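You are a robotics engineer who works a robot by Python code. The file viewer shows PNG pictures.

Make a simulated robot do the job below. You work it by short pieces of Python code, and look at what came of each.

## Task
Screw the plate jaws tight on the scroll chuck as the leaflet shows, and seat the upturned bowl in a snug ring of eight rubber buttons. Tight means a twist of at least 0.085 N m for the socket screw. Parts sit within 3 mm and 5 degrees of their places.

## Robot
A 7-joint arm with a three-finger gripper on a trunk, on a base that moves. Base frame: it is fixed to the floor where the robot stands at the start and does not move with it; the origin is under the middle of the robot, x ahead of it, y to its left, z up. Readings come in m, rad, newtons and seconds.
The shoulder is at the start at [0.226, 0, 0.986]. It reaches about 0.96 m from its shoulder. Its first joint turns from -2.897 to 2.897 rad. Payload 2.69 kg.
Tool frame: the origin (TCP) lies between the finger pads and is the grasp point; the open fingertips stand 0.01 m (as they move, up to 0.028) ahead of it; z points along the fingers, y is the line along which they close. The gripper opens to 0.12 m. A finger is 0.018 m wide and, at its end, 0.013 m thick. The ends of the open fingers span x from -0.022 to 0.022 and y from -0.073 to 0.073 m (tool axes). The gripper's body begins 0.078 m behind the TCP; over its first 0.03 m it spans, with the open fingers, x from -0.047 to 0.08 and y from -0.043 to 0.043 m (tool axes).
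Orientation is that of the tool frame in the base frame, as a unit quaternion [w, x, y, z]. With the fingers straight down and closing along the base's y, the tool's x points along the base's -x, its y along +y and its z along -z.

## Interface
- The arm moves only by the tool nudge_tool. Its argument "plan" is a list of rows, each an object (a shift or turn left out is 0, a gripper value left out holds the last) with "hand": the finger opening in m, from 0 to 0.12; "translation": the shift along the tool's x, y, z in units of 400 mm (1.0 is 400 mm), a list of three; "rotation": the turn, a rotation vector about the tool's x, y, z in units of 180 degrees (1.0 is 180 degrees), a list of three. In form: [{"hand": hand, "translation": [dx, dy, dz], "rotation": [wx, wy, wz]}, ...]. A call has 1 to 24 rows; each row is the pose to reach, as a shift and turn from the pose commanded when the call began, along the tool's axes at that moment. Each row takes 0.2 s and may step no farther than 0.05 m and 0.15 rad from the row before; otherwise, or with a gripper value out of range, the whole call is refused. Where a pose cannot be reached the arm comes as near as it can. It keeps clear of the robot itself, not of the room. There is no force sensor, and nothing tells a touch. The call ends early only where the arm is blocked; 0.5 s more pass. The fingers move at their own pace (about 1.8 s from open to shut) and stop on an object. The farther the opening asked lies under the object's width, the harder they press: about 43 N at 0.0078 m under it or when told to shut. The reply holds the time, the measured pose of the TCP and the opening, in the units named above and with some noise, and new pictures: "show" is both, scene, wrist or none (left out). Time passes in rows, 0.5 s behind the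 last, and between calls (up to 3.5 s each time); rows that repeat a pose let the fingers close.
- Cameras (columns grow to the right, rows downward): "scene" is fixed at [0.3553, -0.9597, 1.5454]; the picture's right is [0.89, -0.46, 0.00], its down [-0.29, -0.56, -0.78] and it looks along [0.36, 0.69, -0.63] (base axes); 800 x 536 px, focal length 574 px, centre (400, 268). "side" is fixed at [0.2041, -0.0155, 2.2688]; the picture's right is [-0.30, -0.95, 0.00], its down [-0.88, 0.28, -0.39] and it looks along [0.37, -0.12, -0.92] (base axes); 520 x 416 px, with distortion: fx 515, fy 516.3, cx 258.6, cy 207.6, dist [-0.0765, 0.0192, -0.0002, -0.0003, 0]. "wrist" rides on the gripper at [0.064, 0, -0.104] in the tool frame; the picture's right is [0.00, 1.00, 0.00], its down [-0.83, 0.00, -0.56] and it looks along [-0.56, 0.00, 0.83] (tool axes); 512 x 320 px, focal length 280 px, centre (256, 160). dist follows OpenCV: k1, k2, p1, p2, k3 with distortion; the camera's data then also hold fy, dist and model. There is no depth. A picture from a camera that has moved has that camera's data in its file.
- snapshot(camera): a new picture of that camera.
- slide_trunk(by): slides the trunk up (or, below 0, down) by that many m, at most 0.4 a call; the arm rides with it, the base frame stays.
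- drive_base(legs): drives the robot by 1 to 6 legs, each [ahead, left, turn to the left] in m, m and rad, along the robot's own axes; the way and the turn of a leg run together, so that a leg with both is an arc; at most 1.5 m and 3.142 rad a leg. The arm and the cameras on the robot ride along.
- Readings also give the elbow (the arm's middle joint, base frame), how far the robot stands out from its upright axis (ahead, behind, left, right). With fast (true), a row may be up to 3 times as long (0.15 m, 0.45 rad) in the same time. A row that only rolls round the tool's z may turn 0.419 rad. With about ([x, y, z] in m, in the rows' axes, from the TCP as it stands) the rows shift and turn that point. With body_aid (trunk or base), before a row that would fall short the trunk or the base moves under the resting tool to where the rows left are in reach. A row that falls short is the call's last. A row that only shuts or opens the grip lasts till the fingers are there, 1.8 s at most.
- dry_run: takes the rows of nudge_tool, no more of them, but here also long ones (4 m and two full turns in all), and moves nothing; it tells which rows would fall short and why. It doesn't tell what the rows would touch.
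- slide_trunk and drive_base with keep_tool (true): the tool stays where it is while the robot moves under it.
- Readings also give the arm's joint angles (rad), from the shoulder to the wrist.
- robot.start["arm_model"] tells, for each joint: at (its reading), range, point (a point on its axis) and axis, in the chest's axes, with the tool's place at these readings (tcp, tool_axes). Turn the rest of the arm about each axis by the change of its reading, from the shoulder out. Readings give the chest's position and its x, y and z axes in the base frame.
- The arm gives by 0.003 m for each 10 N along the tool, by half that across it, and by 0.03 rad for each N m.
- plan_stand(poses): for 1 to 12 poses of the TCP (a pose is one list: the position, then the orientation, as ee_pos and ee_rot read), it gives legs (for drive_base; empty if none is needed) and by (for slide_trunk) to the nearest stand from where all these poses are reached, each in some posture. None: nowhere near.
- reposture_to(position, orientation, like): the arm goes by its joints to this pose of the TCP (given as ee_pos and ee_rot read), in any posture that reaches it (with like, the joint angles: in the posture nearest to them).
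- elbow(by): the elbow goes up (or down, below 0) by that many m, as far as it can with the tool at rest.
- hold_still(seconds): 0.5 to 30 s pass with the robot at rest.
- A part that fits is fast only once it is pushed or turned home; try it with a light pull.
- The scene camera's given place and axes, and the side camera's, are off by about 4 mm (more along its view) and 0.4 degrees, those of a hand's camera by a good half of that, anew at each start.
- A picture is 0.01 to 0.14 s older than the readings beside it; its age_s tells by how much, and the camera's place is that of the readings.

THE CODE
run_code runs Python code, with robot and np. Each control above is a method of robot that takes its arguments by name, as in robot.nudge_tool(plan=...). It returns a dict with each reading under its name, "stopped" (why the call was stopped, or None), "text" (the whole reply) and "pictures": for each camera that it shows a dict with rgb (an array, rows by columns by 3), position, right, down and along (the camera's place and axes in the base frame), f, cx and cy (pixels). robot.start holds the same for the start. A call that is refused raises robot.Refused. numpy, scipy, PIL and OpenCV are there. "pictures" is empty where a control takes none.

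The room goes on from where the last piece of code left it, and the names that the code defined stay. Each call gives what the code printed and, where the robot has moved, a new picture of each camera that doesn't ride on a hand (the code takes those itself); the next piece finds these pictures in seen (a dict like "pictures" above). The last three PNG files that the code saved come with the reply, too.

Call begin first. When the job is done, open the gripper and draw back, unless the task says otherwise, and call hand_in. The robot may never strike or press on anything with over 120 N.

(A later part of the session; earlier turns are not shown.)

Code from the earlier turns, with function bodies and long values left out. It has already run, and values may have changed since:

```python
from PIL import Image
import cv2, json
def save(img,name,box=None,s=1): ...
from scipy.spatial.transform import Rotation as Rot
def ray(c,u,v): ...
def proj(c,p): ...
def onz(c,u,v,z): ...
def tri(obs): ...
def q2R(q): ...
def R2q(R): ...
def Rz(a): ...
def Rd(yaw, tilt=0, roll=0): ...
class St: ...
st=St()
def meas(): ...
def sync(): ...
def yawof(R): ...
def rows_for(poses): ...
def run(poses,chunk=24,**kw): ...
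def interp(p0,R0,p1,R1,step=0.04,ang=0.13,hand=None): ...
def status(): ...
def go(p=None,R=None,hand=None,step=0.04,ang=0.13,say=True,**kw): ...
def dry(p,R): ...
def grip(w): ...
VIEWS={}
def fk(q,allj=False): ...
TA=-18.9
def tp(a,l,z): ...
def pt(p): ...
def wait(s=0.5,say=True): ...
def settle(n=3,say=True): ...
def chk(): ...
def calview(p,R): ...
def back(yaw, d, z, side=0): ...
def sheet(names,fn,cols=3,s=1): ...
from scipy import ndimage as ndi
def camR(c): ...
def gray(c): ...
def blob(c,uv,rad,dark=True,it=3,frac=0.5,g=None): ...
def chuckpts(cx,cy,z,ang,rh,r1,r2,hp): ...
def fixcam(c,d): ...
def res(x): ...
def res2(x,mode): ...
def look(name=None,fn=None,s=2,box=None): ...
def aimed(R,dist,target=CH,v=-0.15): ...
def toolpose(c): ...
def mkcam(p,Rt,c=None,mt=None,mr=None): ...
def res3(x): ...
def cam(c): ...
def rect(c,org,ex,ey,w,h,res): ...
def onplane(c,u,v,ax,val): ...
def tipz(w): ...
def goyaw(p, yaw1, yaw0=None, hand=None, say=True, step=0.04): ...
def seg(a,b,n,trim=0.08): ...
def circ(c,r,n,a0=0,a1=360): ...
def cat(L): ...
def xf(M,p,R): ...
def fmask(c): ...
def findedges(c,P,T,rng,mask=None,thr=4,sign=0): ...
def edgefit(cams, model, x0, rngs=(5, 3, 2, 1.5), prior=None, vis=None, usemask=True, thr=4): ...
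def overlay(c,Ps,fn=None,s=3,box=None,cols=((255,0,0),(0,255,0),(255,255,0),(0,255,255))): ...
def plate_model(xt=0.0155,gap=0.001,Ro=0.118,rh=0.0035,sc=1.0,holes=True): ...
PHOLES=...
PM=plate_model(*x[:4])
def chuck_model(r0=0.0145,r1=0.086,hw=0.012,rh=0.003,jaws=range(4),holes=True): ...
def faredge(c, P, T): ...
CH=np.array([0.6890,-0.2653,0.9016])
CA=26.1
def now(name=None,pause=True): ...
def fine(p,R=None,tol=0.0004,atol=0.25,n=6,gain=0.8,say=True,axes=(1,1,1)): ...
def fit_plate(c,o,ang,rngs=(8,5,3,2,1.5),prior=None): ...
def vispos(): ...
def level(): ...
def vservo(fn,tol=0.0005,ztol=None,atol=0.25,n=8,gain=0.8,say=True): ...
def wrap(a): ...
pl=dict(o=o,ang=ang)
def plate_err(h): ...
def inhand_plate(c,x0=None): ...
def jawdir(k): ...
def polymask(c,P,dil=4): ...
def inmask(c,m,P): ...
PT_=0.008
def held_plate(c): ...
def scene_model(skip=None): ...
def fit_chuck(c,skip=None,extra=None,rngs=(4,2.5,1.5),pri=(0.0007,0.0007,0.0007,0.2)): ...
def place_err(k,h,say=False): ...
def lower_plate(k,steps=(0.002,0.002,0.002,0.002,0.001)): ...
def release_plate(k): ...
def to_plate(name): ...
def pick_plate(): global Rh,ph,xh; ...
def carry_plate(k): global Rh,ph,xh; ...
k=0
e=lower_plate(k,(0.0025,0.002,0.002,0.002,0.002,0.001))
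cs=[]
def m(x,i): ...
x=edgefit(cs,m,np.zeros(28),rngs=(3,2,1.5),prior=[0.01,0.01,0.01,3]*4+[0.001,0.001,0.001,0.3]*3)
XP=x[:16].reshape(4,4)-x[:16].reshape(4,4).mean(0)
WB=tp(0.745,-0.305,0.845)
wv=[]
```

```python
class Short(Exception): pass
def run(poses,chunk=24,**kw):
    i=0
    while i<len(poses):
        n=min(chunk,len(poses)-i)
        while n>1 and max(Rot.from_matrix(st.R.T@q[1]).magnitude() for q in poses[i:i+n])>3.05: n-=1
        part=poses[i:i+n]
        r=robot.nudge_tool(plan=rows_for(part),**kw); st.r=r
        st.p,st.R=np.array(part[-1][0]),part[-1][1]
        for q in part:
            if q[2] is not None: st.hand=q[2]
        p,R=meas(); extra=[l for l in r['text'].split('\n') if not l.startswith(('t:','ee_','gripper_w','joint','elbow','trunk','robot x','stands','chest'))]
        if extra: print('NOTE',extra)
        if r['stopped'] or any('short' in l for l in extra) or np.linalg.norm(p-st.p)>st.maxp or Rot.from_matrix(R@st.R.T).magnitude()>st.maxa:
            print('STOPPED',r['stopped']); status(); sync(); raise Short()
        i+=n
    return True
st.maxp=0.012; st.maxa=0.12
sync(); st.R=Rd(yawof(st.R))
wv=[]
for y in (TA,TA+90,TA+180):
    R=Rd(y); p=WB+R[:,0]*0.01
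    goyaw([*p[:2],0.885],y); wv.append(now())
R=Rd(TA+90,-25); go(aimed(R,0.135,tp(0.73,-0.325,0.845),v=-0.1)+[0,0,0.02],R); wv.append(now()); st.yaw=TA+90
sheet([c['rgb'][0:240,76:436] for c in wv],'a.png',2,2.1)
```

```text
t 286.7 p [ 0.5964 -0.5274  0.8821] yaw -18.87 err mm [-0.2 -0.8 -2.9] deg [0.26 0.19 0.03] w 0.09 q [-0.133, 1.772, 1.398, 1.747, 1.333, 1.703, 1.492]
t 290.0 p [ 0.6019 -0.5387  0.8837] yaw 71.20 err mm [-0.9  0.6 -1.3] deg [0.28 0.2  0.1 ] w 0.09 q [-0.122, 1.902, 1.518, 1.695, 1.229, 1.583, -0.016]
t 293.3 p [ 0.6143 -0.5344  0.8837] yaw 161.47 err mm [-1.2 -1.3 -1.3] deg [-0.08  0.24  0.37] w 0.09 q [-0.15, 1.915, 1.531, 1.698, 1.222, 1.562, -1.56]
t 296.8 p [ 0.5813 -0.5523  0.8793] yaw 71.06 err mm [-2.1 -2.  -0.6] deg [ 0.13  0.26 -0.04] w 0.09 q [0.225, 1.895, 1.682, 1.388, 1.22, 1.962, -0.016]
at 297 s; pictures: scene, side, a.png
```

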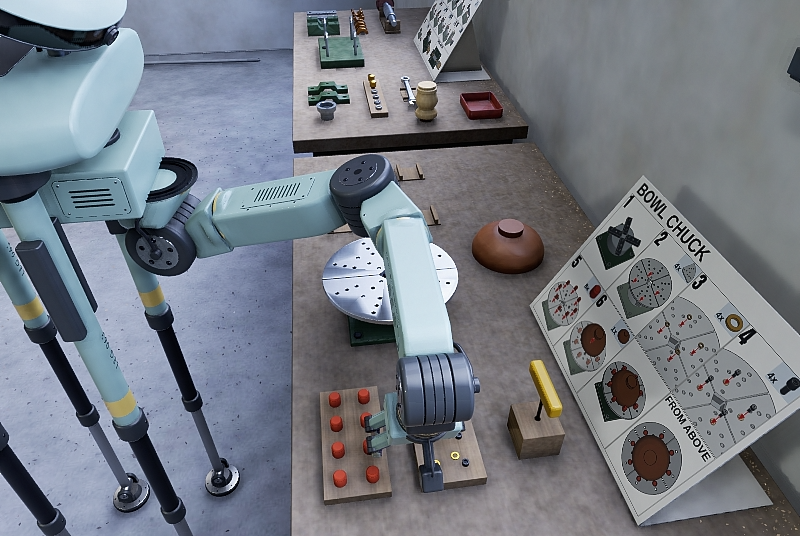

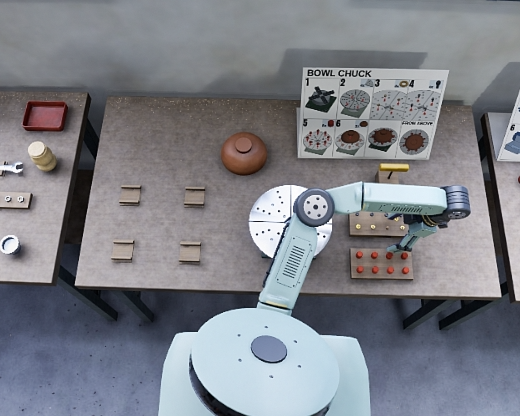

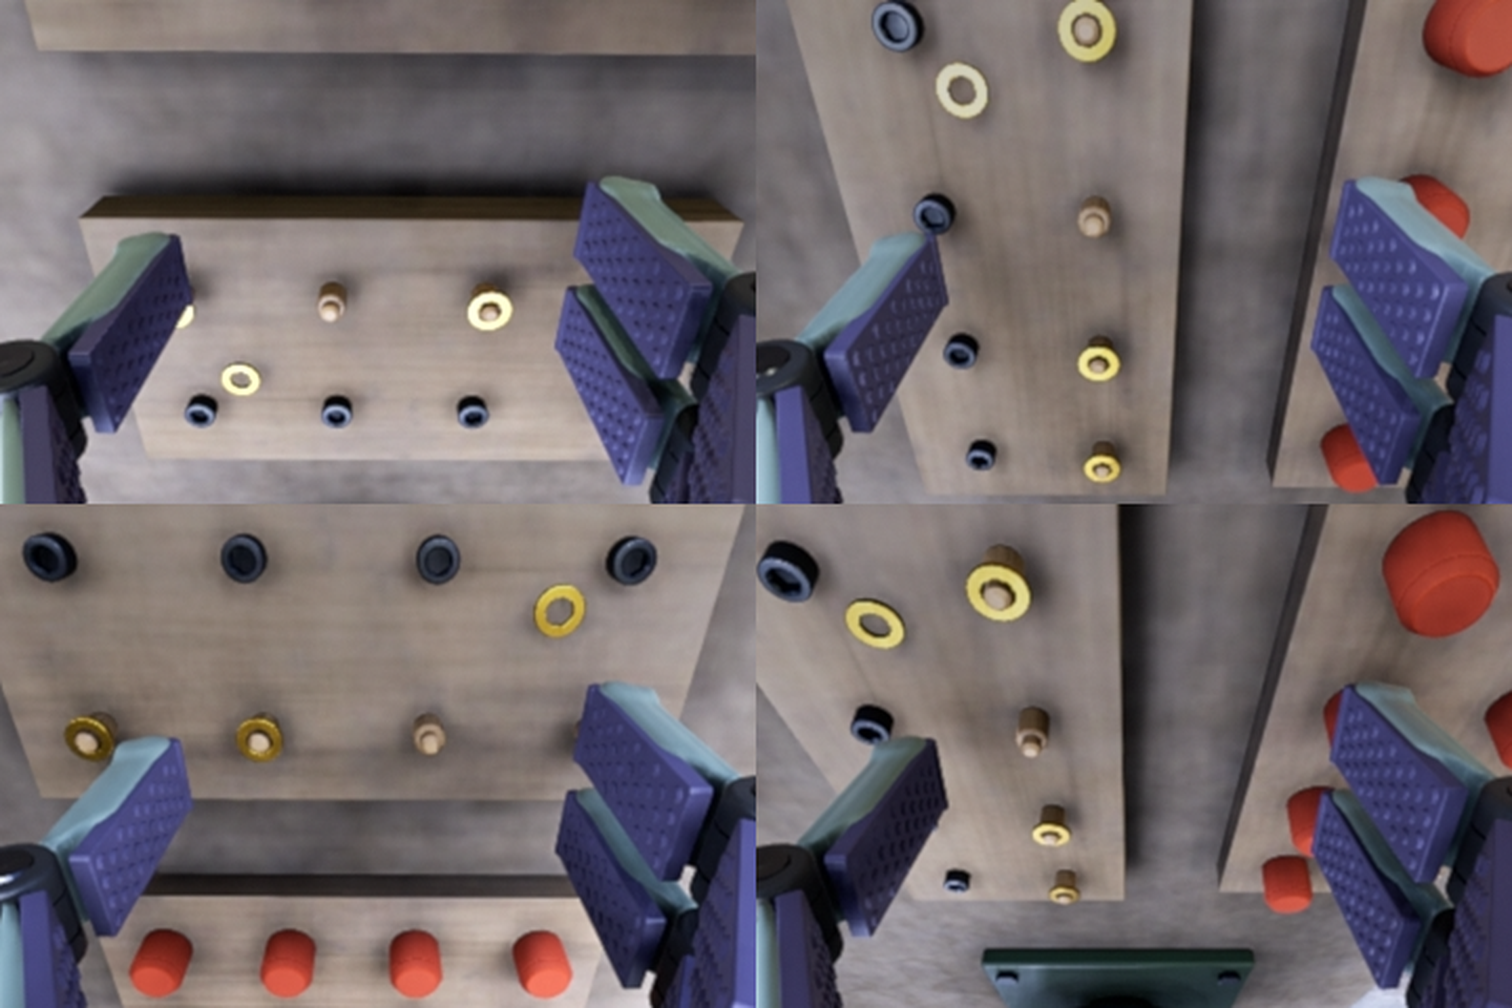

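```python
go(st.p+[0,0,0.03],Rd(TA+90))
def S(i,u,v): return (wv[i],76+(u-756*(i%2))/2.1,(v-504*(i//2))/2.1)
for n,o in dict(loose=[S(0,241,379),S(1,962,90),S(2,560,610),S(3,875,624)],
  w2=[S(0,490,311),S(1,1099,362),S(2,260,738),S(3,1051,833)], w4=[S(1,1087,29),S(3,998,591)], w1=[S(1,1102,467),S(2,90,738),S(3,1065,893)],
  peg3=[S(0,331,311),S(1,1094,226),S(2,431,744),S(3,1031,748)],
  s3=[S(0,337,414),S(1,933,215),S(2,438,557),S(3,870,727)],s4=[S(0,200,414),S(1,896,26),S(2,633,557),S(3,786,579)],s2=[S(0,473,414),S(1,960,353),S(2,243,557)],s1=[S(1,981,457),S(2,48,557)],
  corner=[S(1,1166,493),S(2,42,798),S(3,1125,899)]).items():
    p,e=tri(o); print(n,pt(p),np.abs(e).max())
for o in [S(0,241,379),S(1,962,90),S(2,560,610),S(3,875,624)]: print(pt(onz(*o,0.8435)))
save(wv[3]['rgb'],'a.png',(70,10,230,140),8); save(wv[1]['rgb'],'b.png',(120,0,280,130),8)
```

```text
t 298.6 p [ 0.5827 -0.551   0.9104] yaw 70.88 err mm [-0.7 -0.7  0.5] deg [-0.13  0.19 -0.22] w 0.09 q [-0.07, 1.89, 1.449, 1.667, 1.236, 1.653, -0.058]
loose [ 0.7854 -0.3497  0.8389] 1.2
w2 [ 0.755  -0.2755  0.8466] 1.2
w4 [ 0.7549 -0.3634  0.8462] 1.2
w1 [ 0.7548 -0.2316  0.8463] 0.7
peg3 [ 0.7546 -0.3195  0.8484] 1.2
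s3 [ 0.7972 -0.3195  0.8416] 1.1
s4 [ 0.7971 -0.3633  0.8422] 1.4
s2 [ 0.7967 -0.2755  0.8421] 0.7
s1 [ 0.7965 -0.2314  0.8418] 0.7
corner [ 0.7319 -0.2081  0.8374] 0.6
[ 0.7818 -0.348   0.8435]
[ 0.7838 -0.3503  0.8435]
[ 0.7863 -0.3487  0.8435]
[ 0.7834 -0.3537  0.8435]
at 299 s; pictures: scene, side, a.png, b.png
```

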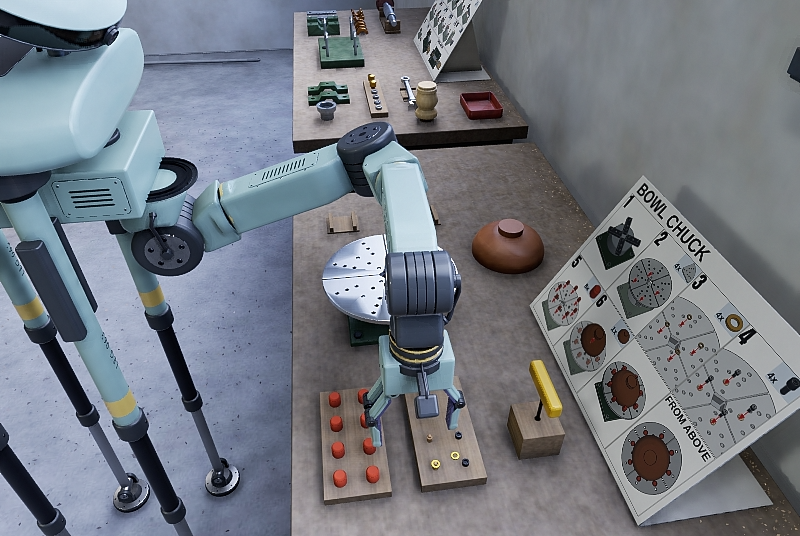

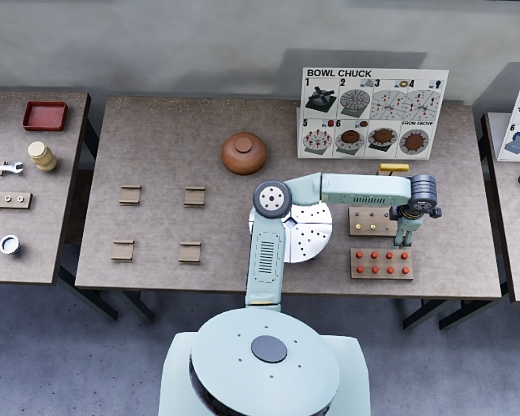

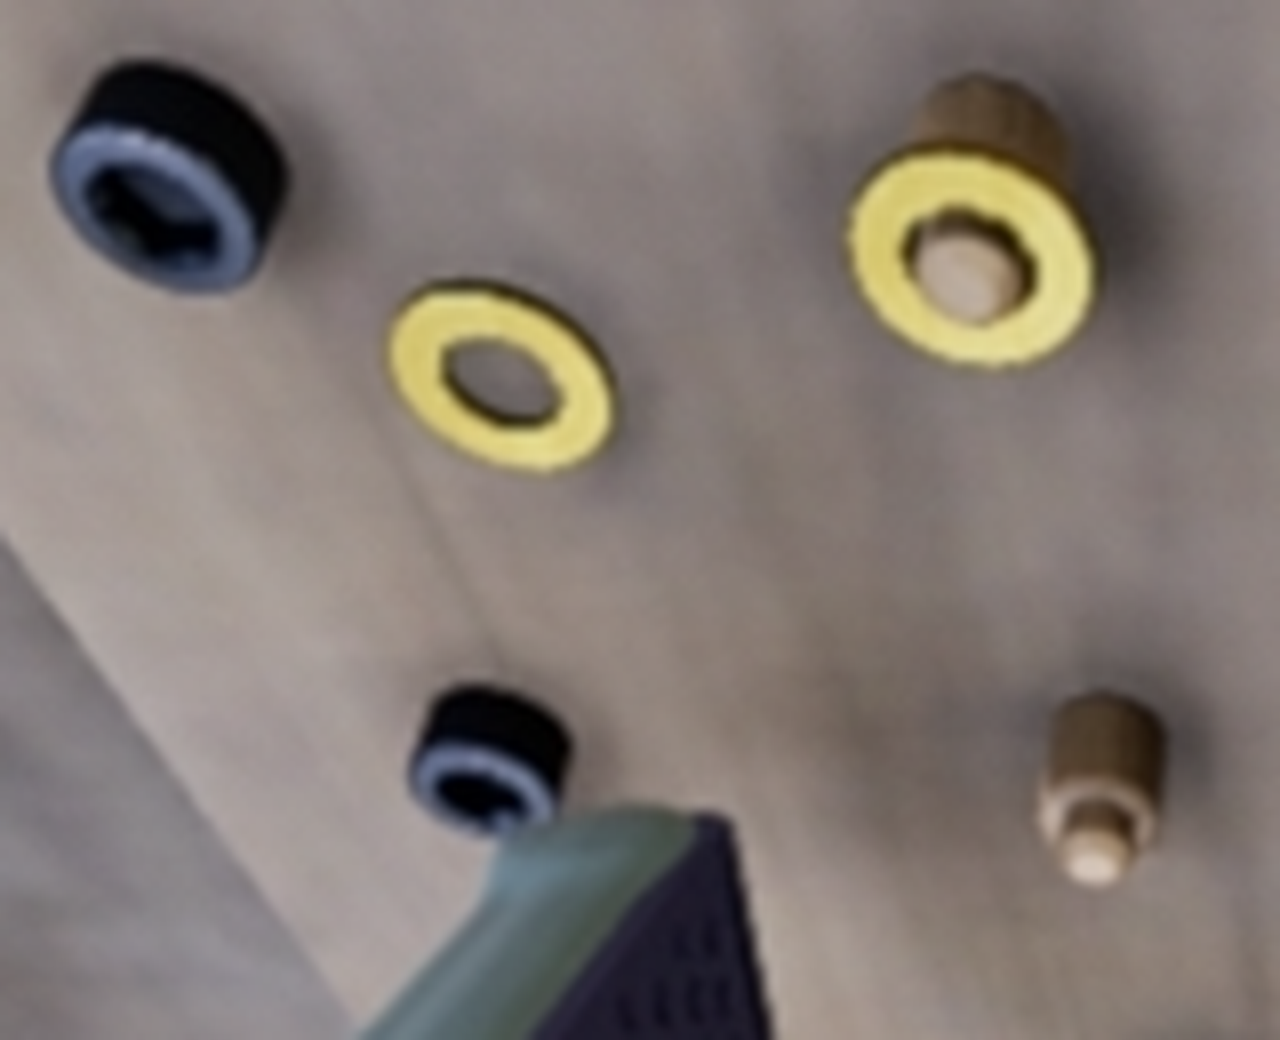

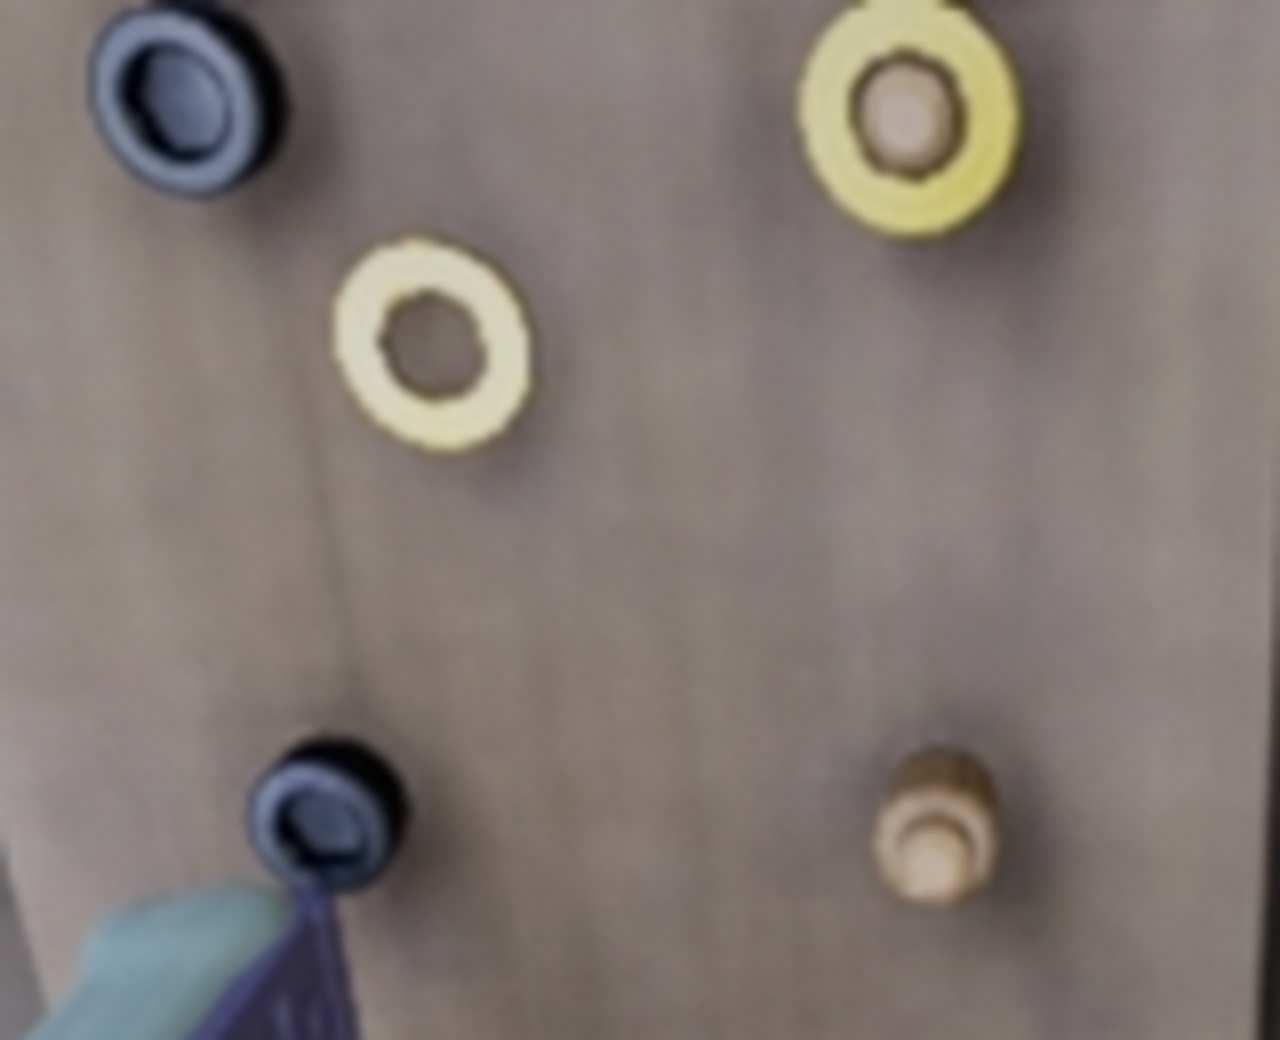

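```python
RT=Rz(TA)
def rectm(a0,a1,l0,l1,z,n=24):
    return cat([seg((a0,l0,z),(a1,l0,z),n,0.04),seg((a1,l0,z),(a1,l1,z),2*n,0.03),seg((a1,l1,z),(a0,l1,z),n,0.04),seg((a0,l1,z),(a0,l0,z),2*n,0.03)])
BO=tp(0.776,-0.2975,0.837)
def board_model(q,ws=(0,1,3),ss=(0,1,2,3),loose=True):
    a0,a1,hl,aw,as_,zw,zs,rw,ri,rs,la,ll_,zl,pitch=q
    L=[rectm(a0,a1,-hl,hl,0)]
    for i in ws: L+= [circ((aw,(1.5-i)*pitch,zw),rw,20)]
    for i in ss: L+= [circ((as_,(1.5-i)*pitch,zs),rs,20)]
    if loose: L+=[circ((la,ll_,zl),rw,20),circ((la,ll_,zl),ri,12)]
    return cat(L)
def farvis(c,P,T):
    nout=np.cross(T,[0,0,1.]); v=c['position']-P; v/=np.linalg.norm(v,axis=1)[:,None]; return (v*nout).sum(1)<0.25
bq=[-0.044,0.044,0.0895,-0.021,0.021,0.0095,0.005,0.006,0.0032,0.005,0.0094,-0.0522,0.0018,0.044]
def m(x,i): return xf(board_model(x[:14]),BO+x[14+4*i:17+4*i],Rz(TA+x[17+4*i]))
x=edgefit(wv,m,bq+[0]*16,rngs=(4,3,2,1.5),vis=farvis,prior=[0.01]*14+[0.001,0.001,0.001,0.3]*4)
print(x[:14]*1e3); print(x[14:].reshape(4,4)*[1e3,1e3,1e3,1],edgefit.info)
sheet([overlay(c,[m(x,i)[0]],None,2,(76,0,436,240)) for i,c in enumerate(wv)],'a.png',2)
bq=x[:14].copy(); d=x[14:].reshape(4,4).mean(0); BO=BO+d[:3]; BA=TA+d[3]; print(pt(BO),BA)
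```

```text
[-44.1751  45.7713  90.1428 -21.199   21.0035   9.723    5.33     5.9164   3.2982   5.0512   9.3814 -52.4036   1.6196  44.1301]
[[ 0.7256  0.0925  0.1804 -0.0457]
 [-0.2357  0.8243  0.4438  0.1058]
 [-0.5582 -0.0595 -0.1323 -0.0482]
 [ 0.4149 -0.0353  0.6385 -0.0354]] (741, 0.12)
[ 0.776  -0.2973  0.8373] -18.905877916319913
at 299 s; pictures: a.png
```

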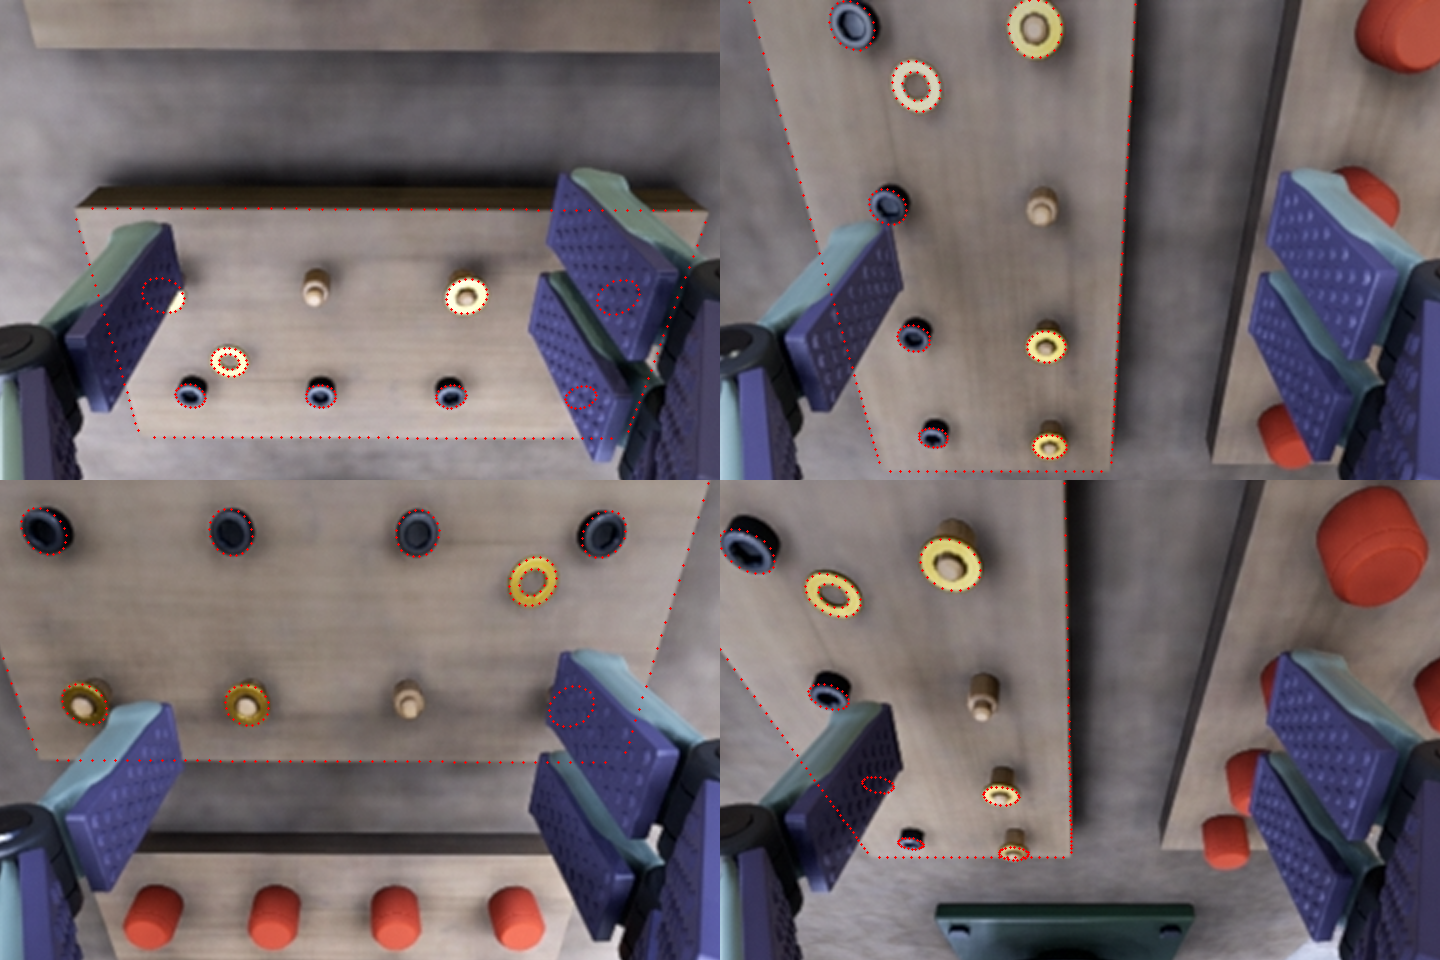

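```python
def fmask(c):
    im=c['rgb'].astype(float); r_,g_,b_=im[...,0],im[...,1],im[...,2]
    purple=(b_>1.38*g_+6)&(r_>0.95*g_)
    teal=(g_>1.15*r_+4)&(g_>0.9*b_)&(g_>60)
    m=ndi.binary_opening(purple|teal,iterations=1); out=np.zeros_like(m)
    K=cv2.getStructuringElement(cv2.MORPH_ELLIPSE,(31,31))
    for sl in (np.s_[:,:256],np.s_[:,256:]): out[sl]=cv2.morphologyEx(m[sl].astype(np.uint8),cv2.MORPH_CLOSE,K)>0
    w=c.get('w')
    if w is not None:   # knuckles
        t=mkcam(np.zeros(3),np.eye(3)); zk=tipz(w)-0.046
        for sy,xs in ((-1,0.011),(1,0.024)):
            P=np.concatenate([np.array([[x_,sy*(w/2+0.0125)+0.009*np.cos(a),zk+0.009*np.sin(a)] for a in np.linspace(0,6.28,12)]) for x_ in (xs,-xs)])
            mm=np.zeros(m.shape,np.uint8); cv2.fillConvexPoly(mm,cv2.convexHull(proj(t,P).astype(np.int32)),1); out|=mm>0
    out[296:]=True
    return ndi.binary_dilation(out,iterations=3)
bs=dict(ws=[0,1,3],ss=[0,1,2,3],loose=True)
def fit_board(c,rngs=(5,3,2,1.5)):
    M=board_model(bq,**bs)
    x=edgefit([c],lambda x,i: xf(M,x[:3],Rz(x[3])),list(BO)+[BA],rngs=rngs,vis=farvis,prior=[0.0008,0.0008,0.0008,0.2])
    pl.update(c=c,show=[xf(M,x[:3],Rz(x[3]))[0]]); return x[:3],Rz(x[3])
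def fit_ring(c,p,radii,rngs=(4,2.5,1.5),vis=None,usemask=False,n=28,prior=0.003):
    M=cat([circ((0,0,0),r_,n) for r_ in radii]); info=getattr(edgefit,'info',None)
    x=edgefit([c],lambda x,i: (M[0]+[x[0],x[1],p[2]],M[1]),p[:2],rngs=rngs,vis=vis,usemask=usemask,prior=[prior]*2)
    q=np.array([x[0],x[1],p[2]]); fit_ring.info=edgefit.info; edgefit.info=info; fit_ring.pts=M[0]+q
    return q
def washer_err(loc,h,yaw,say=False,yoff=0.0007):
    def fn():
        c=now(pause=False); o,R=fit_board(c); w=fit_ring(c,o+R@loc,(0.0059,0.0033)); pl['show'].append(fit_ring.pts); pl['w']=w
        e=w+[0,0,h]-c['R'][:,1]*yoff-(c['p']+(c['R'][:,2]-[0,0,-1])*0.027)
        if say: print('board',np.round((o-BO)*1e3,1),'washer vs model',np.round((w-o-R@loc)*1e3,1),'err',np.round(e*1e3,2),'TCP over board %.2f'%((c['p'][2]-o[2])*1e3),'cmd %.4f'%st.p[2],edgefit.info,fit_ring.info)
        return e,0.
    return fn
loc=bq[10:13].copy(); wp=BO+Rz(BA)@loc
goyaw([*wp[:2],0.905],-49,hand=0.02); wait(); go([*wp[:2],0.882],step=0.01)
vservo(washer_err(loc,0.028+0.008,-49,True),tol=0.0005,ztol=0.001)
im=overlay(pl['c'],pl['show'],'a.png',3); Image.fromarray((fmask(pl['c'])[...,None]*0.5*255+pl['c']['rgb']*0.5).astype(np.uint8)).save('b.png')
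```

```text
t 302.2 p [ 0.6304 -0.585   0.9022] yaw -49.39 err mm [ 0.6  0.2 -2.8] deg [ 0.04  0.36 -0.39] w 0.0198 q [0.009, 1.789, 1.417, 1.449, 1.361, 1.744, 2.176]
t 302.7 p [ 0.6302 -0.5848  0.9022] yaw -49.13 err mm [ 0.4  0.4 -2.8] deg [-0.11  0.3  -0.13] w 0.0198 q [0.009, 1.789, 1.417, 1.45, 1.363, 1.744, 2.173]
t 303.7 p [ 0.6313 -0.5842  0.8798] yaw -49.13 err mm [ 1.5  1.  -2.2] deg [-0.02  0.51 -0.13] w 0.0198 q [-0.002, 1.761, 1.442, 1.478, 1.384, 1.714, 2.162]
board [ 0.7 -0.2 -0.8] washer vs model [-0. -0.  0.] err [-0.49 -1.41 -5.86] TCP over board 43.48 cmd 0.8820 (132, 0.13) (56, 0.25)
board [-0.6 -1.2  0.2] washer vs model [ 0.  -0.1  0. ] err [-0.03 -0.34  0.74] TCP over board 36.88 cmd 0.8761 (125, 0.13) (56, 0.29)
servo 1 left mm [-0.03 -0.34  0.74] deg 0.00 (125, 0.13)
at 304 s; pictures: scene, side, a.png, b.png
```

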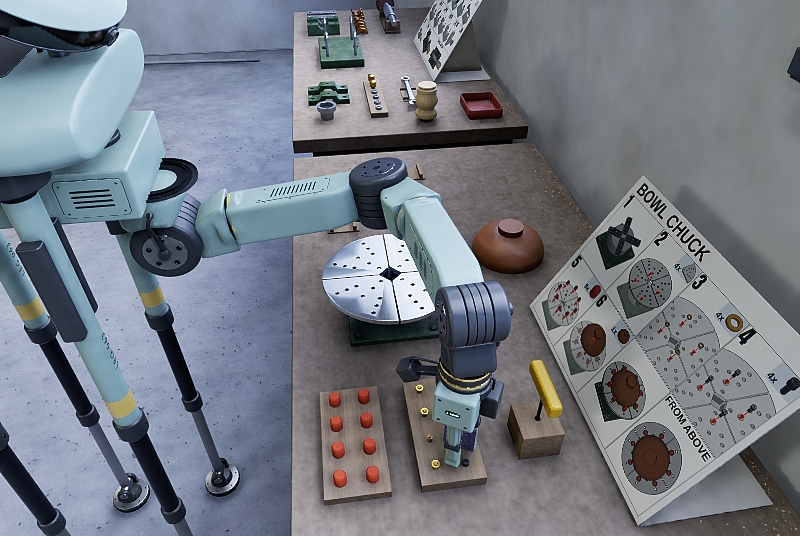

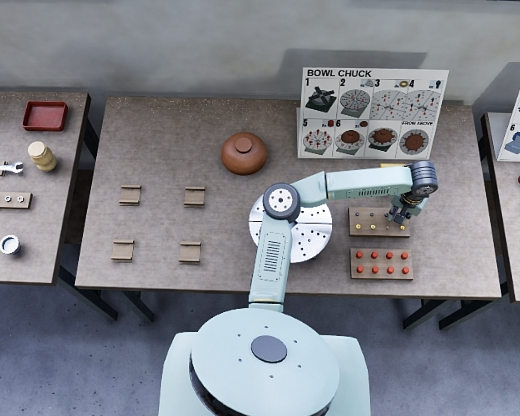

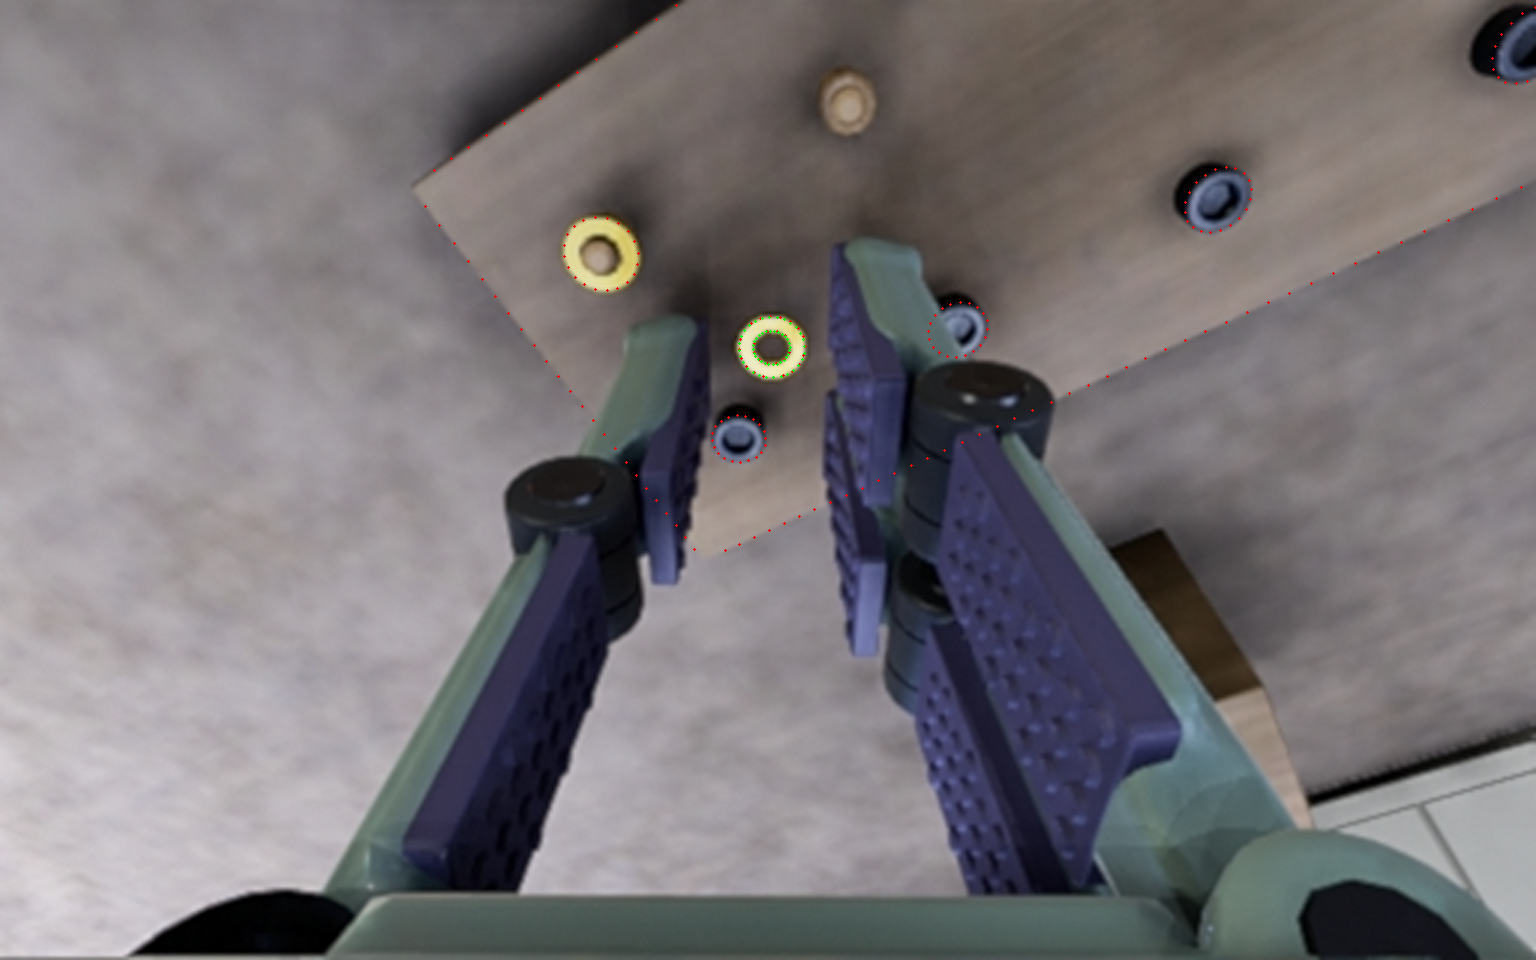

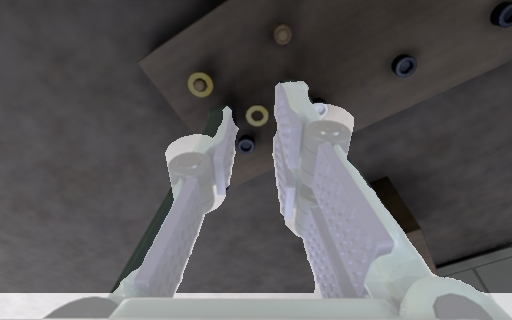

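```python
def relevel(say=True):
    ax=level()
    if np.linalg.norm(ax)>np.radians(0.15): go(None,Rot.from_rotvec(ax*0.8).as_matrix()@st.R,say=False)
    if say: print('lean',np.round(np.degrees(ax),2),'->',np.round(np.degrees(level()),2))
relevel()
f=washer_err(loc,0.028,-49,True)
vservo(washer_err(loc,0.028+0.002,-49,False),tol=0.0005,ztol=0.0007)
e,_=f()
for i in range(7):
    go(st.p+[0.4*e[0],0.4*e[1],-0.001],say=False); e,_=f(); print('   ',st.r['gripper_width'],np.round(np.degrees(level()),2))
overlay(pl['c'],pl['show'],'a.png',6,(170,50,340,190));
```

```text
lean [ 0.01 -0.47  0.  ] -> [-0.1  -0.02 -0.  ]
servo 6 left mm [-0.21  0.11  0.15] deg 0.00 (122, 0.12)
board [ 0.5 -0.7  0. ] washer vs model [-0.1  0.   0. ] err [-0.22  0.12 -1.83] TCP over board 31.45 cmd 0.8704 (121, 0.11) (56, 0.26)
board [-0.1 -0.7 -0.9] washer vs model [-0.  0.  0.] err [ 0.85 -0.33 -1.69] TCP over board 31.31 cmd 0.8694 (122, 0.11) (56, 0.26)
    0.0198 [-0.11  0.01  0.  ]
board [-1.1 -1.5 -0.5] washer vs model [-0.  0.  0.] err [-0.25  0.11  0.4 ] TCP over board 29.22 cmd 0.8684 (120, 0.13) (56, 0.29)
    0.0198 [-0.04 -0.03 -0.  ]
board [-1.1 -1.5 -0.4] washer vs model [0. 0. 0.] err [-0.69  0.5   0.56] TCP over board 29.06 cmd 0.8674 (120, 0.13) (56, 0.32)
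    0.0198 [-0.03 -0.04 -0.  ]
board [-0.5 -1.6 -0.3] washer vs model [-0.  0.  0.] err [-0.67  0.53  0.58] TCP over board 29.04 cmd 0.8664 (121, 0.12) (56, 0.3)
    0.0198 [0.04 0.08 0.  ]
board [-0.5 -1.5 -0.3] washer vs model [-0. -0.  0.] err [-0.59  0.48  0.61] TCP over board 29.01 cmd 0.8654 (121, 0.14) (56, 0.3)
    0.0198 [-0.01  0.13  0.  ]
board [-0.4 -1.6 -0.3] washer vs model [-0. -0.  0.] err [-0.59  0.48  0.6 ] TCP over board 29.02 cmd 0.8644 (121, 0.15) (56, 0.3)
    0.0198 [-0.02  0.13  0.  ]
board [-0.9 -1.3 -0.1] washer vs model [-0. -0.  0.] err [-0.56  0.46  0.57] TCP over board 29.05 cmd 0.8634 (121, 0.13) (56, 0.3)
    0.0198 [0.06 0.26 0.  ]
at 311 s; pictures: scene, side, a.png
```

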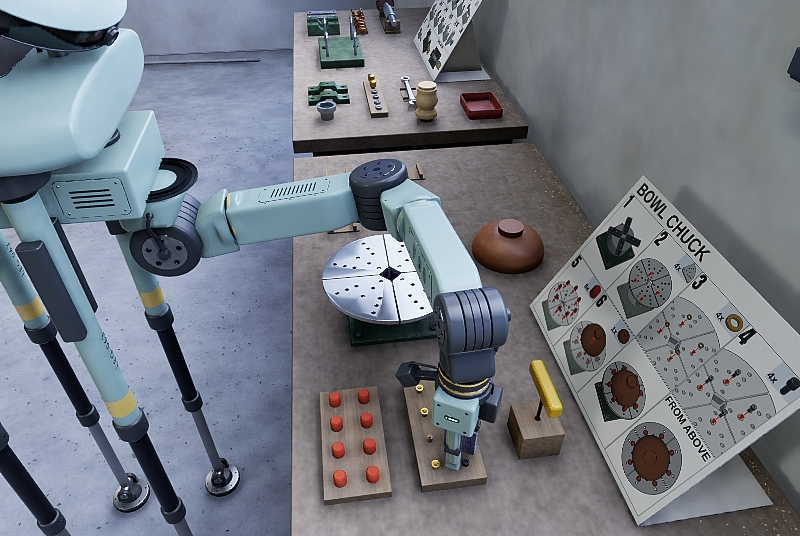

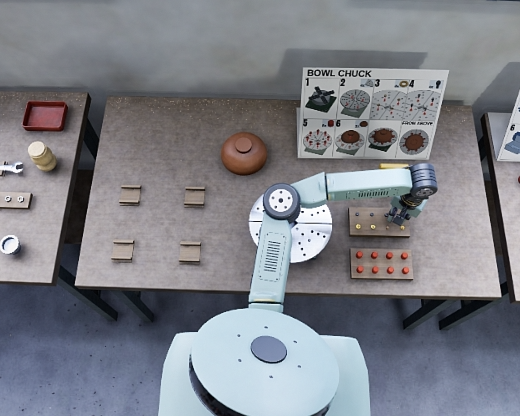

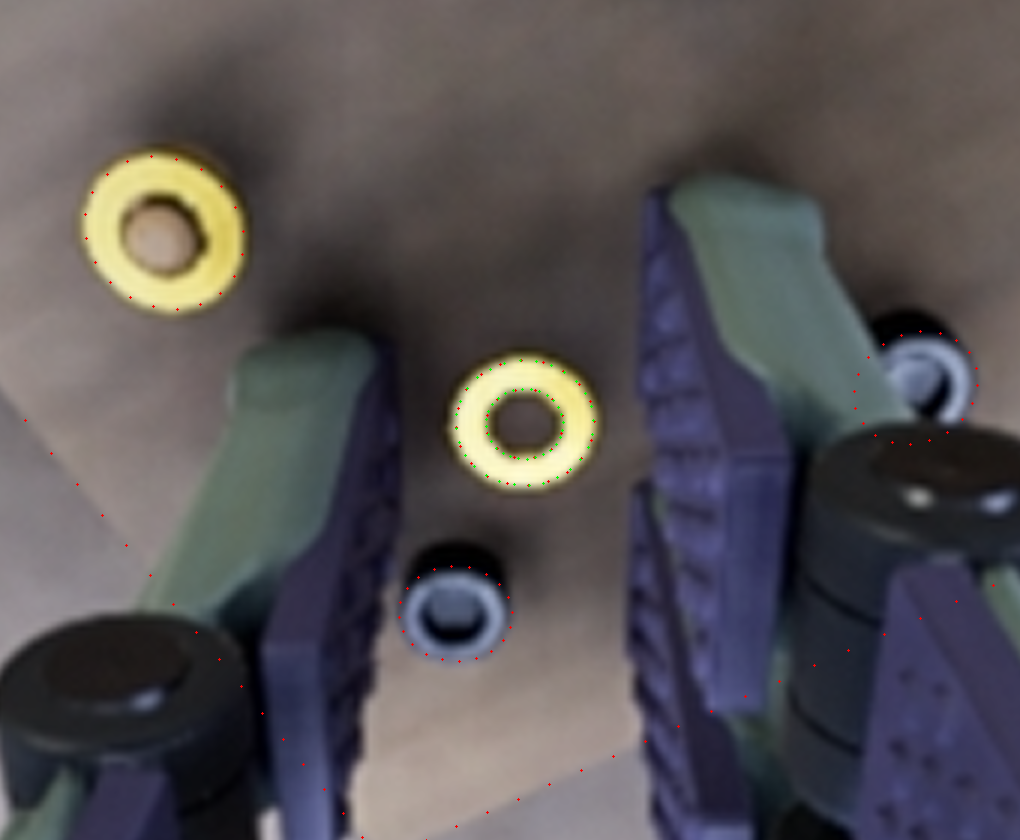

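```python
TIP=0.029
go(st.p+[0.001,-0.001,0.006],step=0.003,say=False)
vservo(washer_err(loc,TIP-0.0016+0.001,-49,True),tol=0.0004,ztol=0.0007)
go(st.p+[0,0,-0.0022],say=False); f()
grip(0.014); f()
grip(0.0); c=now(); save(c['rgb'],'a.png',(170,50,340,190),6)
go(st.p+[0,0,0.012],step=0.004); c=now(); save(c['rgb'],'b.png',(170,50,340,190),6)
```

```text
board [ 0.5 -1.   0.2] washer vs model [-0.  -0.1  0. ] err [ 0.29  1.25 -0.8 ] TCP over board 30.82 cmd 0.8694 (122, 0.13) (56, 0.28)
board [-0.1 -0.7  0.4] washer vs model [-0.  0.  0.] err [-0.04  0.51 -0.31] TCP over board 30.33 cmd 0.8687 (120, 0.13) (56, 0.24)
board [ 0.3 -1.1 -0.2] washer vs model [-0. -0.  0.] err [-0.57 -0.42 -0.04] TCP over board 30.06 cmd 0.8685 (119, 0.11) (56, 0.24)
board [-0.2 -0.9 -0.9] washer vs model [-0.  -0.1  0. ] err [ 0.88 -0.25 -0.28] TCP over board 30.30 cmd 0.8684 (121, 0.14) (56, 0.27)
board [-0.8 -0.8 -0.4] washer vs model [ 0. -0.  0.] err [-0.3  -0.47 -0.28] TCP over board 30.30 cmd 0.8682 (120, 0.14) (56, 0.27)
board [ 0.2 -1.4  0.4] washer vs model [-0. -0.  0.] err [0.13 0.44 0.71] TCP over board 29.31 cmd 0.8680 (119, 0.11) (56, 0.28)
board [-0.3 -0.6  0.5] washer vs model [ 0. -0.  0.] err [-0.41 -0.33 -0.13] TCP over board 30.15 cmd 0.8686 (119, 0.14) (56, 0.29)
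board [-0.2 -0.7  0.4] washer vs model [-0. -0.  0.] err [-0.36 -0.4  -0.21] TCP over board 30.23 cmd 0.8685 (120, 0.15) (56, 0.26)
board [-0.1 -0.3 -0.5] washer vs model [-0.1 -0.1  0. ] err [ 1.08  0.48 -0.15] TCP over board 30.17 cmd 0.8683 (120, 0.13) (56, 0.27)
servo 8 left mm [ 1.08  0.48 -0.15] deg 0.00 (120, 0.13)
board [ 0.  -0.1  0.2] washer vs model [0. 0. 0.] err [1.23 0.03 0.49] TCP over board 29.13 cmd 0.8661 (121, 0.13) (56, 0.26)
t 316.7 p [ 0.6286 -0.585   0.8662] yaw -49.18 err mm [-0.9  1.8  0.1] deg [-0.11  0.43 -0.18] w 0.0127 q [0.0, 1.744, 1.461, 1.494, 1.405, 1.693, 2.152]
board [ 0.  -0.1  0.2] washer vs model [-0.1 -0.   0. ] err [ 0.93 -0.3   1.01] TCP over board 28.61 cmd 0.8661 (108, 0.1) (56, 0.33)
t 318.2 p [ 0.6286 -0.585   0.8662] yaw -49.18 err mm [-0.9  1.8  0.1] deg [-0.11  0.43 -0.18] w 0.0 q [0.0, 1.745, 1.461, 1.496, 1.405, 1.693, 2.152]
t 319.9 p [ 0.628  -0.5881  0.8767] yaw -49.18 err mm [-1.5 -1.3 -1.4] deg [-0.11  0.43 -0.18] w 0.0 q [0.007, 1.759, 1.449, 1.48, 1.393, 1.707, 2.155]
at 320 s; pictures: scene, side, a.png, b.png
```

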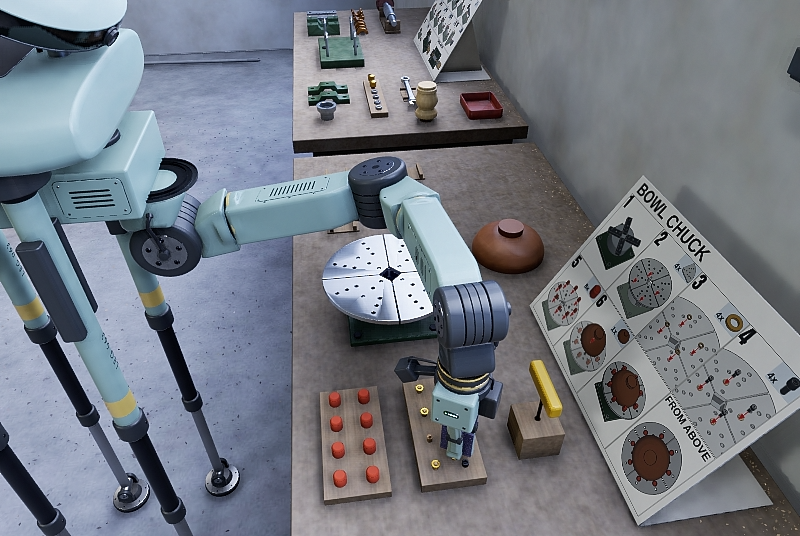

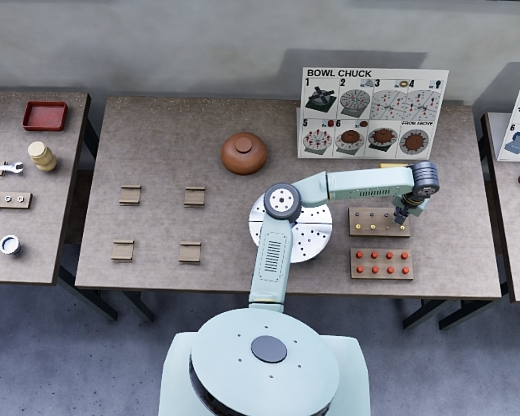

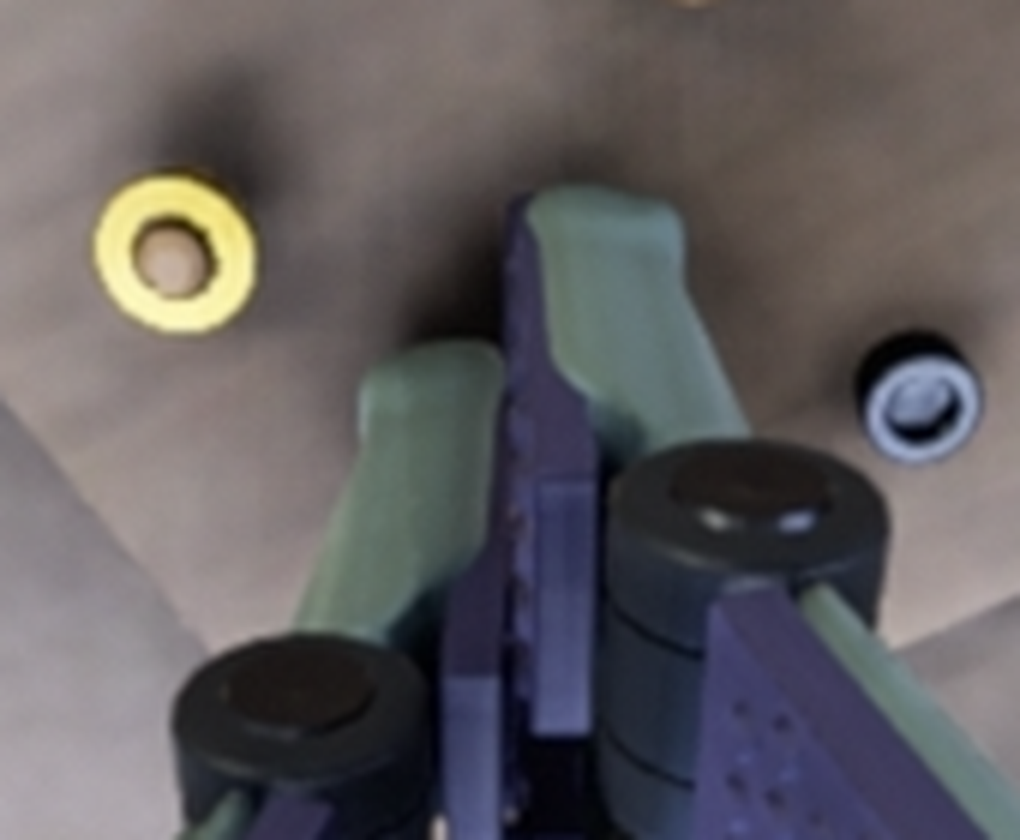

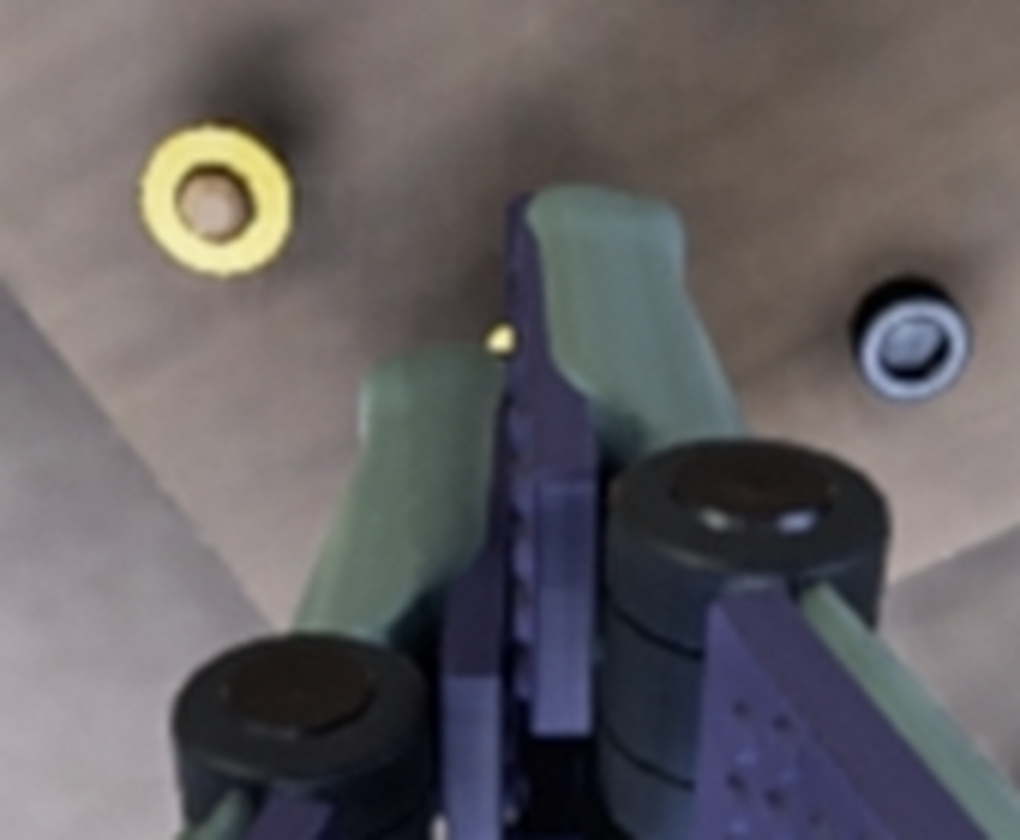

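```python
go(st.p+[0,0,0.012],say=False); grip(0.03); c=now(); o,R=fit_board(c); w=fit_ring(c,o+R@loc,(0.0059,0.0033),rngs=(8,5,3,1.5)); print('washer moved',(R.T@(w-o)-loc)*1e3)
save(c['rgb'],'b.png',(170,30,340,190),5)
ims=[]
for n,w in [('ws0',0.12),('g60',0.06)]:
    t=mkcam(np.zeros(3),np.eye(3),VIEWS[n]); z1=tipz(w)+0.008
    for sy,xp in ((-1,0.009),(1,0.022)):
        y0=sy*w/2-(0.025 if sy<0 else 0.005)
        im=rect(t,[xp,y0,z1-0.06],np.array([0,1.,0]),np.array([0,0,1.]),0.03,0.06,0.00008).copy()
        for zz in (tipz(w)+0.001,tipz(w)-0.004): im[int((zz-z1+0.06)/0.00008),::4]=(255,0,0)
        for yy in (sy*w/2,sy*(w/2+0.013)): im[::4,int((yy-y0)/0.00008)]=(255,0,0)
        ims.append(im)
sheet(ims,'a.png',4)
```

```text
t 322.0 p [ 0.6284 -0.5874  0.889 ] yaw -49.18 err mm [-1.1 -0.6 -1.1] deg [-0.11  0.43 -0.18] w 0.0299 q [0.012, 1.775, 1.436, 1.464, 1.379, 1.723, 2.164]
washer moved [-0.6953 -0.217   0.    ]
at 323 s; pictures: scene, side, b.png, a.png
```

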